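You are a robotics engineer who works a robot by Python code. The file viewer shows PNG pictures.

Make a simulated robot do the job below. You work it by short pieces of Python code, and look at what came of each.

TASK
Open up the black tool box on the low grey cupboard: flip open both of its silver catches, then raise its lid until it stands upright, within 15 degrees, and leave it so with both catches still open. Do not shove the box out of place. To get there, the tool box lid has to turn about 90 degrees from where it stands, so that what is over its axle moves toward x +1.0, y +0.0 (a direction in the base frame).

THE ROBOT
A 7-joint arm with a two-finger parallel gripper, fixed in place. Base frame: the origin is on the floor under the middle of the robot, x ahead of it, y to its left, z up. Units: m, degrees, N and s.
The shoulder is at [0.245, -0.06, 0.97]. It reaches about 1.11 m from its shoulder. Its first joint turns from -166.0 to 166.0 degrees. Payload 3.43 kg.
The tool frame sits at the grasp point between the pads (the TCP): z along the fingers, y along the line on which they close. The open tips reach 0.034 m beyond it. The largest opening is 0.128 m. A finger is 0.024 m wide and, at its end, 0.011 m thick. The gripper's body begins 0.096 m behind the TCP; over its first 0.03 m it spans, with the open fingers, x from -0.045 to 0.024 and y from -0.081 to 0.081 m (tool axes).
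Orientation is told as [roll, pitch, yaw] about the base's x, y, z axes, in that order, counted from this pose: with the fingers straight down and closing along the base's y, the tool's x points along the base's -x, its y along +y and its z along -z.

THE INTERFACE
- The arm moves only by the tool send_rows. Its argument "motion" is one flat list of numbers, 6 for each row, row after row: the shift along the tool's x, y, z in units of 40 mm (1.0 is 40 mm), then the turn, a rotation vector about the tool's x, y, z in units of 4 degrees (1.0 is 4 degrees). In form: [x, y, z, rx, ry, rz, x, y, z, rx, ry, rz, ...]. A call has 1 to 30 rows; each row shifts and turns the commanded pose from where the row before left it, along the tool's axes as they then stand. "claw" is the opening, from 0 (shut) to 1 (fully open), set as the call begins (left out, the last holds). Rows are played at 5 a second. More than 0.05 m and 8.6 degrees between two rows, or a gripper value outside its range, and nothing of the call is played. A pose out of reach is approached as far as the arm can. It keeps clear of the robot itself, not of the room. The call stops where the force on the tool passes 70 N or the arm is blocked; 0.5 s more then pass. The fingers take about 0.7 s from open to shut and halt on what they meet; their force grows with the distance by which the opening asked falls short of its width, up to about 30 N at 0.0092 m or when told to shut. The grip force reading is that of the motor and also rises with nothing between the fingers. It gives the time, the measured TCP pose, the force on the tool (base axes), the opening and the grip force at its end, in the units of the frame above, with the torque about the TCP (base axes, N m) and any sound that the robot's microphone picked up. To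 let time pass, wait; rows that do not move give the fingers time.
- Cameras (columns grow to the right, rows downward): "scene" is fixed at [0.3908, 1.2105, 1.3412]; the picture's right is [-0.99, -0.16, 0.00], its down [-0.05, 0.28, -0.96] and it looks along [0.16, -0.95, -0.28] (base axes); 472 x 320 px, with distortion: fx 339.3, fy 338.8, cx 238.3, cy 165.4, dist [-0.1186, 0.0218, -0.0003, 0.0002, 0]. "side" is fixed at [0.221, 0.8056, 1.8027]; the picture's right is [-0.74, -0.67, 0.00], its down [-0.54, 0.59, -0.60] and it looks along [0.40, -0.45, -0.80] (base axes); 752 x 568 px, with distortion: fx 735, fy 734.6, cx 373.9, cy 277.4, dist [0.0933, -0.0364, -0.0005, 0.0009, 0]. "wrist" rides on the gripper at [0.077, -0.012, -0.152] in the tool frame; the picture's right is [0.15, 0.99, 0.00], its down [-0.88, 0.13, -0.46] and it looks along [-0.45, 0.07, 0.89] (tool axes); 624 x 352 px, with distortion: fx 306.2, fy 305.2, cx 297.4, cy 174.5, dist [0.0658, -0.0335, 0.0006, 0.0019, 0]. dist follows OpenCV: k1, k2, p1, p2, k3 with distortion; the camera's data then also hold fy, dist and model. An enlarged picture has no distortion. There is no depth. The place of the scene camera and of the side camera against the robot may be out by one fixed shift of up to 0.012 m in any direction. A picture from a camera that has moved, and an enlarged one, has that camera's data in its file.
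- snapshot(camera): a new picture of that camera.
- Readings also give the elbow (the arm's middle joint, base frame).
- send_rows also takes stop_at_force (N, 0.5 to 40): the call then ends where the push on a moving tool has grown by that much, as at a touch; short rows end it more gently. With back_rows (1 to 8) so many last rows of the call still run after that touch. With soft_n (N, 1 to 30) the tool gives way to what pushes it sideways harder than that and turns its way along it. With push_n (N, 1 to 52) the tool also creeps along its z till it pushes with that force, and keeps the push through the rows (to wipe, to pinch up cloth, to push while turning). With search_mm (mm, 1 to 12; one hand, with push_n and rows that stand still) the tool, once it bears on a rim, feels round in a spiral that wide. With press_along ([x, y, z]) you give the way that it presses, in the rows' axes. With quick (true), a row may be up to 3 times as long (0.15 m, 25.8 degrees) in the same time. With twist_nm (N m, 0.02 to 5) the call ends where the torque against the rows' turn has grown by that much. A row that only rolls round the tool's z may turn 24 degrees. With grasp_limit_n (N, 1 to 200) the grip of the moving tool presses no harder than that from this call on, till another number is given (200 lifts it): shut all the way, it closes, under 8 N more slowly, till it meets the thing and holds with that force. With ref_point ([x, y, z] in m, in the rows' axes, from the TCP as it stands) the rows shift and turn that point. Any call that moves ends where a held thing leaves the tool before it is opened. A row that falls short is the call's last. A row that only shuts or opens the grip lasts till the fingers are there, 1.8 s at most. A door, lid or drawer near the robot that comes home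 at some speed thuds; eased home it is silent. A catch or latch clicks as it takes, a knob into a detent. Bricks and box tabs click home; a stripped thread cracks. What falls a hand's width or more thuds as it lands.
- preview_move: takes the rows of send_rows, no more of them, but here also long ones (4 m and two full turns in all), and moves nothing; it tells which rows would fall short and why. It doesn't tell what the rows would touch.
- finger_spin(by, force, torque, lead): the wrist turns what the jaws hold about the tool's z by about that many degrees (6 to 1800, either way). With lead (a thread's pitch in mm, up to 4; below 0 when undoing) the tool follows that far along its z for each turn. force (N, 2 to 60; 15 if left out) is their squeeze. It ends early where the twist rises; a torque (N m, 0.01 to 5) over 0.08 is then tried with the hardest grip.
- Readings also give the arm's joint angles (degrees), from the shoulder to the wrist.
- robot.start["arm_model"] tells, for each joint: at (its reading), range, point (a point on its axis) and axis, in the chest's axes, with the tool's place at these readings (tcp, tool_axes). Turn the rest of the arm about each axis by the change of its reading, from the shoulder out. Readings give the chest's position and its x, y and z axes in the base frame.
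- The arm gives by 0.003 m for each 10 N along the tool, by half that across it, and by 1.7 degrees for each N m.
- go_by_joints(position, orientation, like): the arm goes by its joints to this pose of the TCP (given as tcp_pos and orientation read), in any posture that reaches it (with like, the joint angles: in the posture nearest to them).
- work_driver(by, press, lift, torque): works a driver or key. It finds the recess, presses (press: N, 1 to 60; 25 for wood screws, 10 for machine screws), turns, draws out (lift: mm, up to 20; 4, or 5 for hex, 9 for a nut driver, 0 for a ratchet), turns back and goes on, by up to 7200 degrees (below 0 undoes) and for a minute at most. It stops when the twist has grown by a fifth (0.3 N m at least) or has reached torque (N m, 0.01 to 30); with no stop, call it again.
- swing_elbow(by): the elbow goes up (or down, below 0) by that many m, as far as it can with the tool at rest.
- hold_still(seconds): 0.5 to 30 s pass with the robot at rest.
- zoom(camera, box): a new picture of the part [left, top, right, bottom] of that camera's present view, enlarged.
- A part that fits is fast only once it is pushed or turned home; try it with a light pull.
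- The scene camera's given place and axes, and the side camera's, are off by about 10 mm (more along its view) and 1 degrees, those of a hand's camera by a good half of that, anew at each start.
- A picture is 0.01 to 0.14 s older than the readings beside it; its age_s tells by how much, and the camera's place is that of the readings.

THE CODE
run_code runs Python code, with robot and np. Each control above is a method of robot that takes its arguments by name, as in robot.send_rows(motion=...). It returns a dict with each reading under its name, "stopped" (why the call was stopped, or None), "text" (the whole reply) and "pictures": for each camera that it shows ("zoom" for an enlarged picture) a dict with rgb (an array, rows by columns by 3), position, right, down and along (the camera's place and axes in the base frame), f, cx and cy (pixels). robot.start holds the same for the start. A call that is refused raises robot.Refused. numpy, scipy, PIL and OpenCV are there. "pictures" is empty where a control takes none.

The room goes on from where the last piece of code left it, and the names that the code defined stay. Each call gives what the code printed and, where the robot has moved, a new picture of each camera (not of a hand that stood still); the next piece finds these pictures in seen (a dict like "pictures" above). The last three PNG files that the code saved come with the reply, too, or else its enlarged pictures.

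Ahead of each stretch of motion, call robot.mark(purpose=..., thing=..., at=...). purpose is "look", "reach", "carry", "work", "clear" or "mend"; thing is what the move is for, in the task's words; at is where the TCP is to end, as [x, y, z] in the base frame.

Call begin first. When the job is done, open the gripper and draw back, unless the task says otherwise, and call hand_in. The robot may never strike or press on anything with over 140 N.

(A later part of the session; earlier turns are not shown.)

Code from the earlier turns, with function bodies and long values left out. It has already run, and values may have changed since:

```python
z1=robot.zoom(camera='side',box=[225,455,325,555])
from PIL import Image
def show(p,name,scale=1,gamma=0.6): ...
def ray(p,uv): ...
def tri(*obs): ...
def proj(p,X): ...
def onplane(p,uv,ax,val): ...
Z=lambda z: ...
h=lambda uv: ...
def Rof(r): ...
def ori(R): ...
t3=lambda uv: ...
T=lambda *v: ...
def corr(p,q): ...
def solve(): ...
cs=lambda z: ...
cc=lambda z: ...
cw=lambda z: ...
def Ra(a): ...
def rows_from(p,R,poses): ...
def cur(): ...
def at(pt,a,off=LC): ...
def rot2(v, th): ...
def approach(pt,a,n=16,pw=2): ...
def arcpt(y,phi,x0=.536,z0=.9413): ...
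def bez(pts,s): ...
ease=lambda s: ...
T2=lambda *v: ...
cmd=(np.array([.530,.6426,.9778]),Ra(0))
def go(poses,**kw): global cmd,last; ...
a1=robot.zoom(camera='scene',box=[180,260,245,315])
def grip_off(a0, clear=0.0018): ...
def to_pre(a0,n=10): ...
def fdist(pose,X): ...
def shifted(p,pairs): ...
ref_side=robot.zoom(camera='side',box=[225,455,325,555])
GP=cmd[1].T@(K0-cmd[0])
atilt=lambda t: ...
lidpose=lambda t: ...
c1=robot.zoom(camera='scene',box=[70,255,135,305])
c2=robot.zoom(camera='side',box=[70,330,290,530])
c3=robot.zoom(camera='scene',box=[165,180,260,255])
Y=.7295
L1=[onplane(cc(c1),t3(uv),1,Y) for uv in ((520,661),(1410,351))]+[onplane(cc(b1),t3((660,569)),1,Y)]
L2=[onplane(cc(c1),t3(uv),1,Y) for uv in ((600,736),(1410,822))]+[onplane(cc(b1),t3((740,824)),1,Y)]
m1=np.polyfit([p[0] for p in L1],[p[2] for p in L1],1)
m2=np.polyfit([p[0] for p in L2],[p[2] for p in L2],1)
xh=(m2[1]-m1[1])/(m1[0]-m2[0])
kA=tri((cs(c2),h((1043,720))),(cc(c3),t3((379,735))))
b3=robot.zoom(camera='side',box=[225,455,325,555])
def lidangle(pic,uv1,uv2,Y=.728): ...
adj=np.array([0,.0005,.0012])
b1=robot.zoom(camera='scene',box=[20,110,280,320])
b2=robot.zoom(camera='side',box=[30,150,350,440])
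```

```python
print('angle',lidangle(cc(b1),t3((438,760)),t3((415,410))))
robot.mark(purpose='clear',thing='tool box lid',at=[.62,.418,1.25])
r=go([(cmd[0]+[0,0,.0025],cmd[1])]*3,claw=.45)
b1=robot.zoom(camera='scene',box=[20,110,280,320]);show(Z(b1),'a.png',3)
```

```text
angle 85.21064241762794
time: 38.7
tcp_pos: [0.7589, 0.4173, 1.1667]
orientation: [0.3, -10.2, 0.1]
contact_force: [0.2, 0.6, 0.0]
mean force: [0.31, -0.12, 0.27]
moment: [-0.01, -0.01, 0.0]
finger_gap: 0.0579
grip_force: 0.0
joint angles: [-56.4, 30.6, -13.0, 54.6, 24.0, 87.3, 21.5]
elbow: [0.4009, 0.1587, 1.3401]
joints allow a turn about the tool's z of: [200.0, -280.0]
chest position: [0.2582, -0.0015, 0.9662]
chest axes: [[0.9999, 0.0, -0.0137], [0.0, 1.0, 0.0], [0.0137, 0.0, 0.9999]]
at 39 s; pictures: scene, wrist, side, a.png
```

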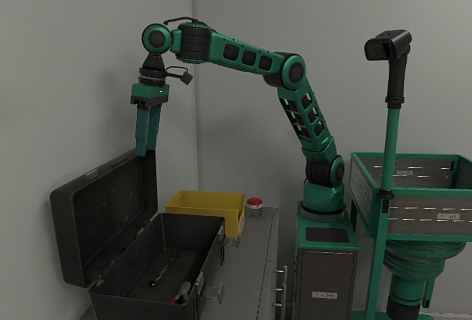

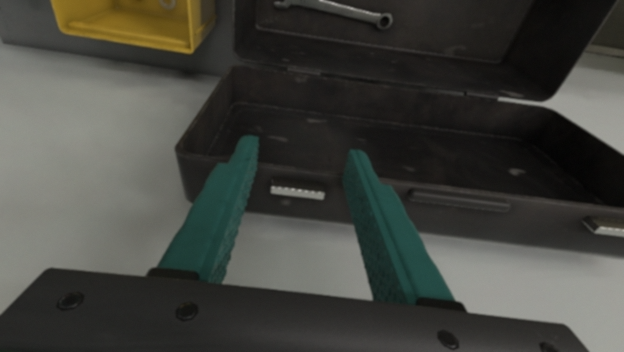

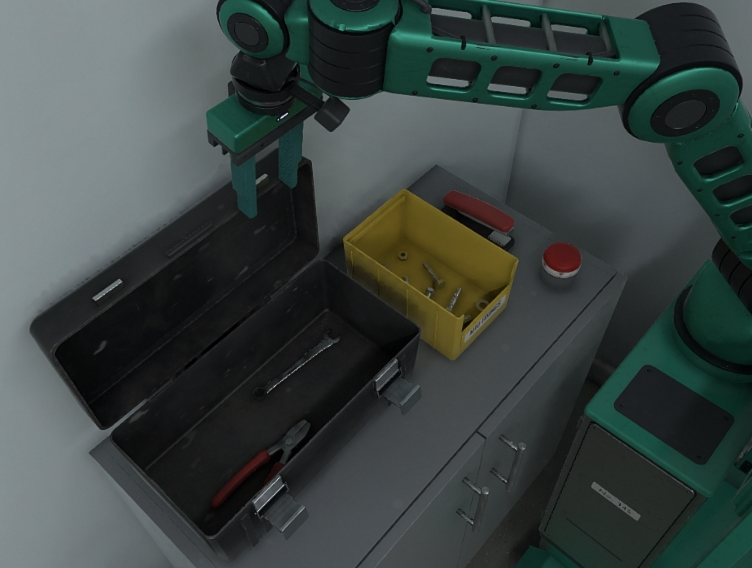

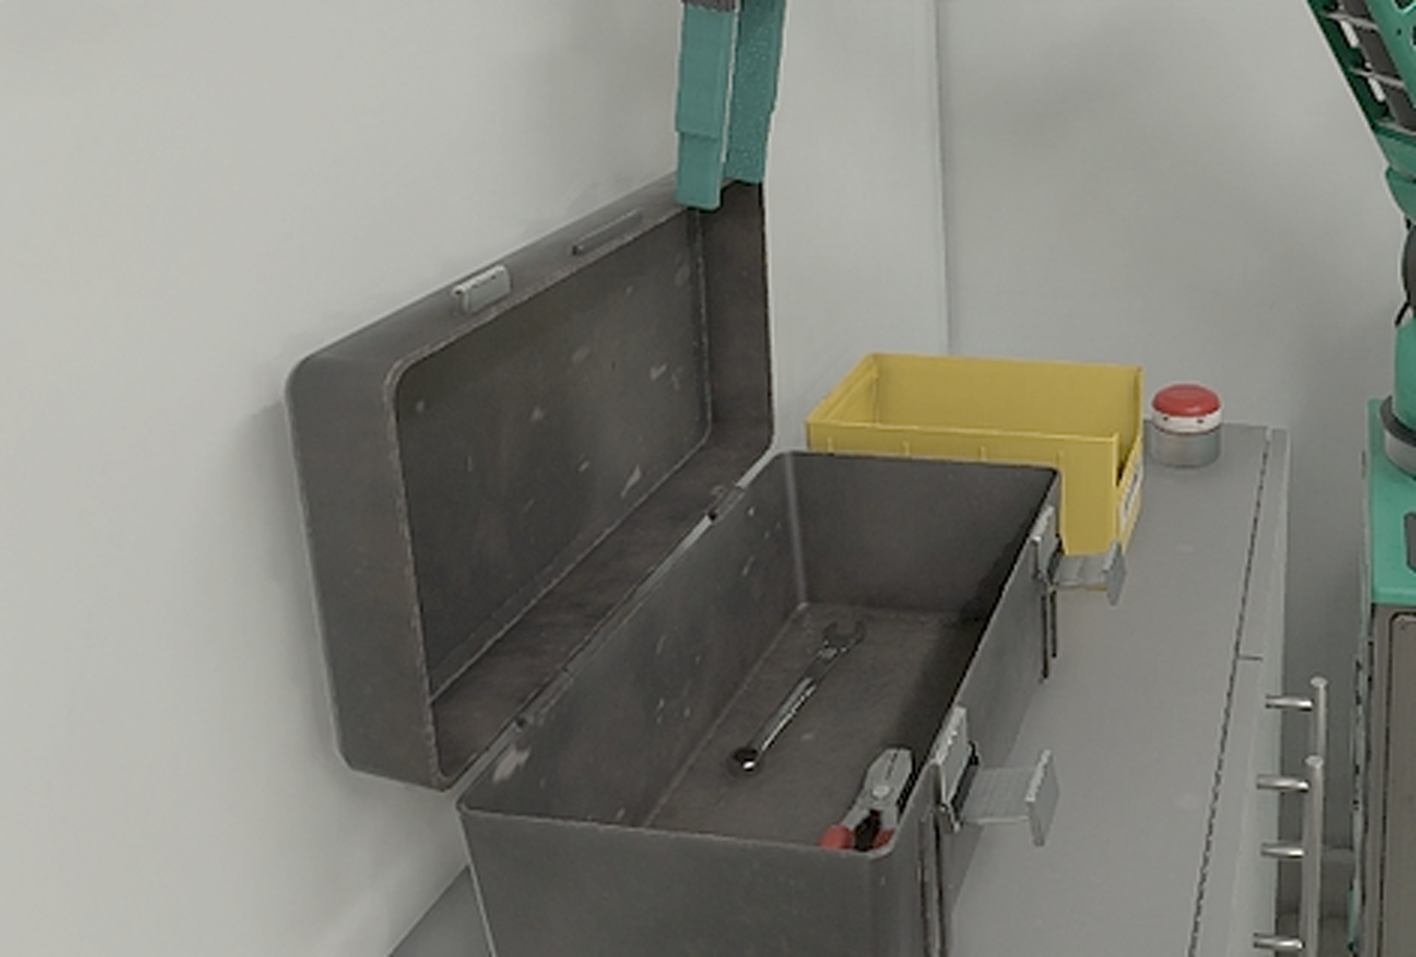

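```python
print('angle',lidangle(cc(b1),t3((436,760)),t3((387,410))))
p0,Rr=cmd;p1=np.array([.58,.418,1.25]);n=8
r=go([(bez([p0,p0+[-.04,0,.06],p1],ease(i/n)),Rr) for i in range(1,n+1)],claw=1)
e1=robot.zoom(camera='scene',box=[20,110,280,320]);show(Z(e1),'a.png',3)
e2=robot.zoom(camera='side',box=[225,455,325,555]);e3=robot.zoom(camera='side',box=[350,335,440,425])
Image.fromarray(np.hstack([Z(e2)['rgb'],Z(e3)['rgb']])).save('b.png')
```

```text
angle 89.1966350904811
time: 40.8
tcp_pos: [0.5815, 0.4172, 1.2497]
orientation: [0.3, -10.3, 0.0]
contact_force: [-0.6, 0.8, -0.7]
moment: [-0.02, -0.01, -0.02]
finger_gap: 0.1279
grip_force: 0.2
joint angles: [-87.2, 18.5, -34.4, 64.9, 26.1, 93.3, 28.8]
elbow: [0.2771, 0.114, 1.3928]
joints allow a turn about the tool's z of: [200.0, -300.0]
chest position: [0.2582, -0.0016, 0.9663]
chest axes: [[0.9999, 0.0, -0.0137], [0.0, 1.0, 0.0], [0.0137, 0.0, 0.9999]]
at 41 s; pictures: scene, wrist, side, a.png, b.png
```

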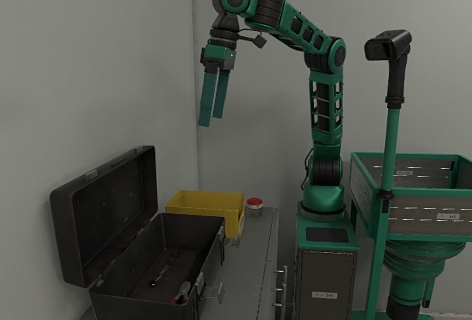

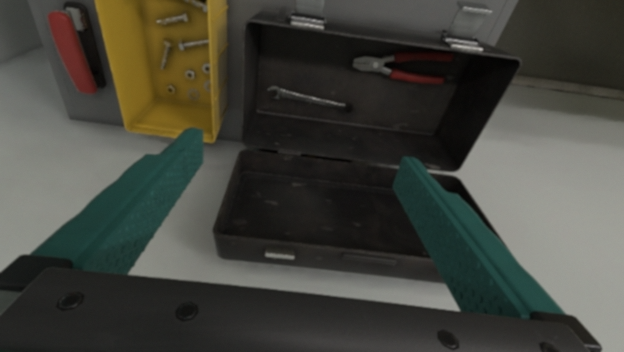

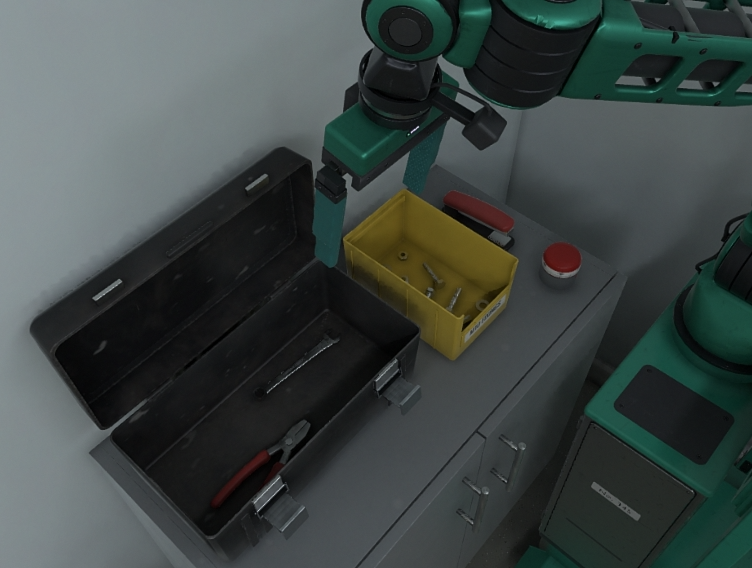

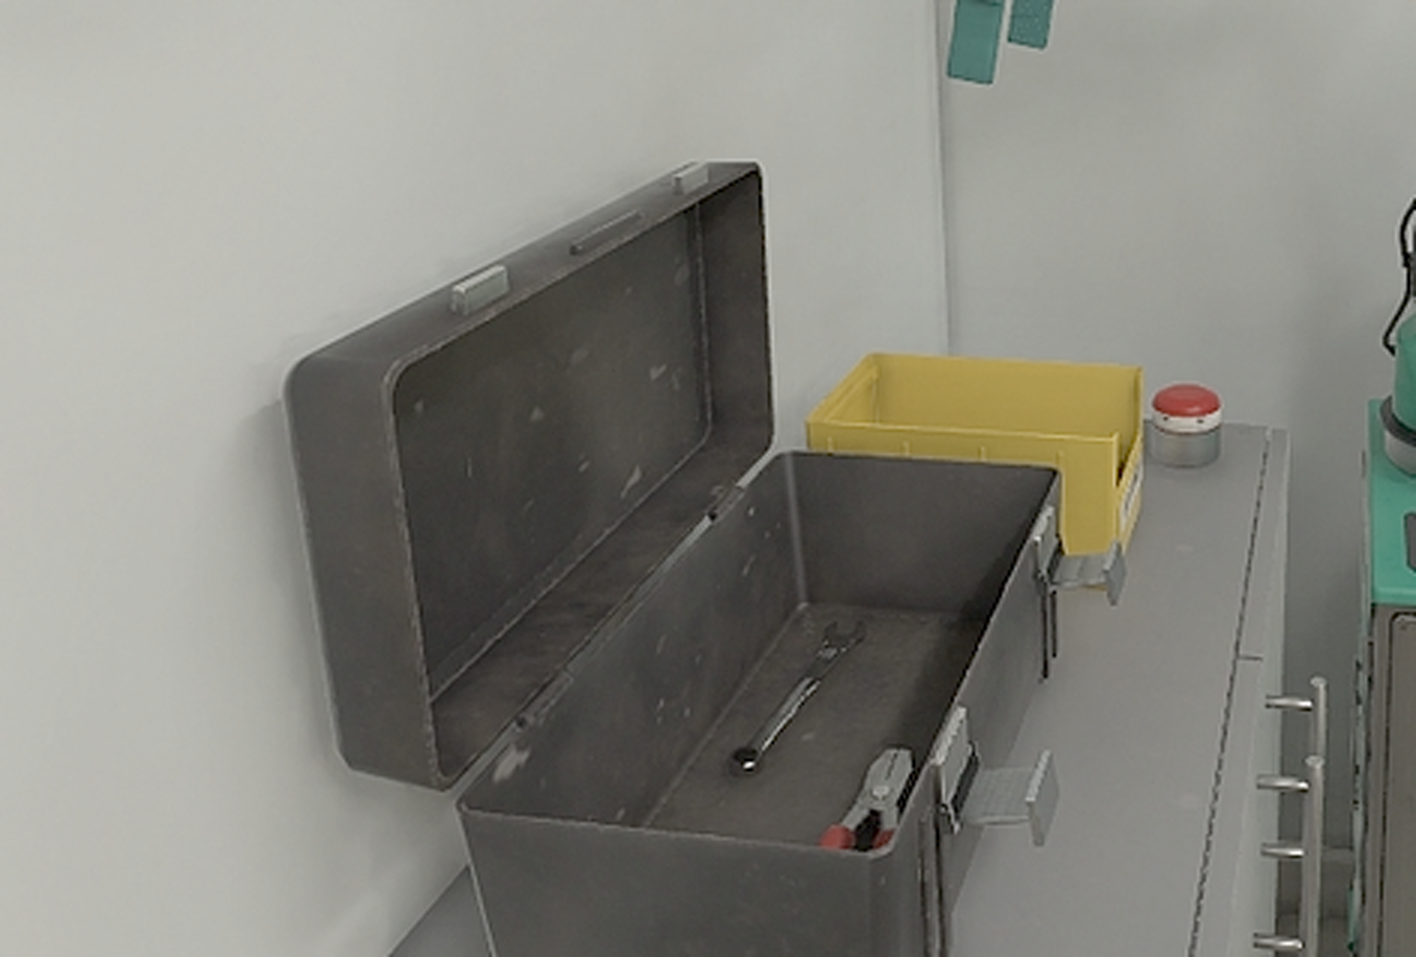

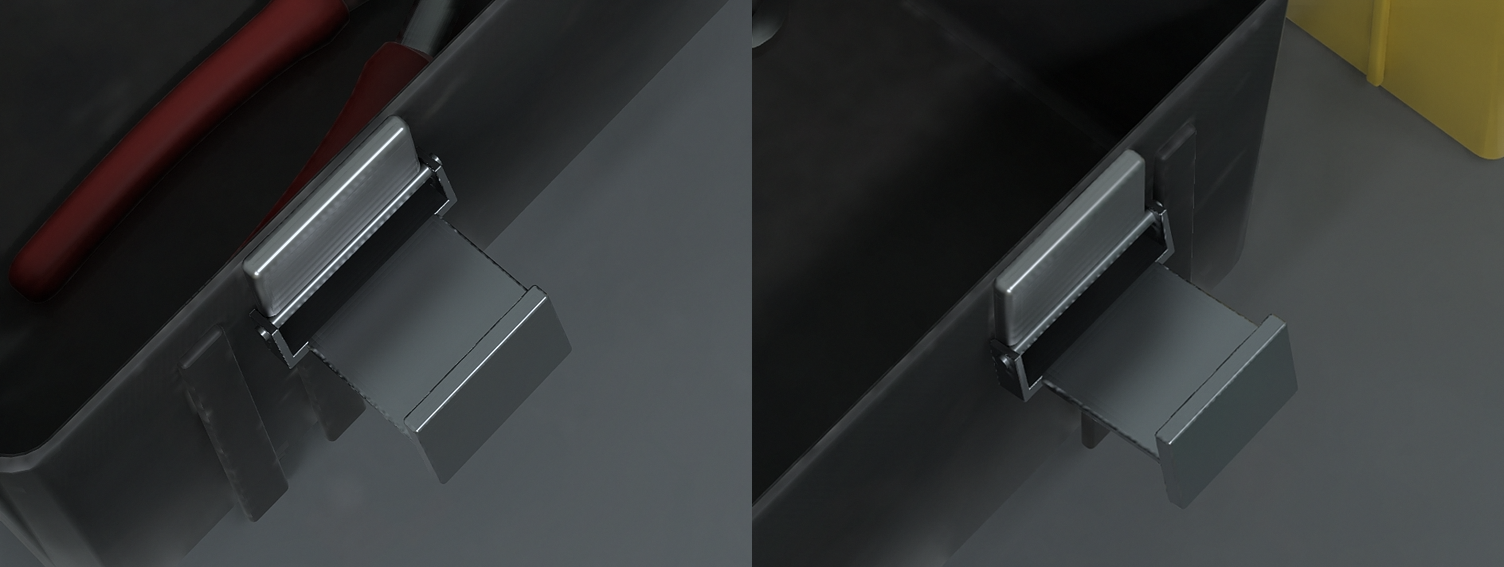

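Request:
hand_in()

```text
Handed in.
```

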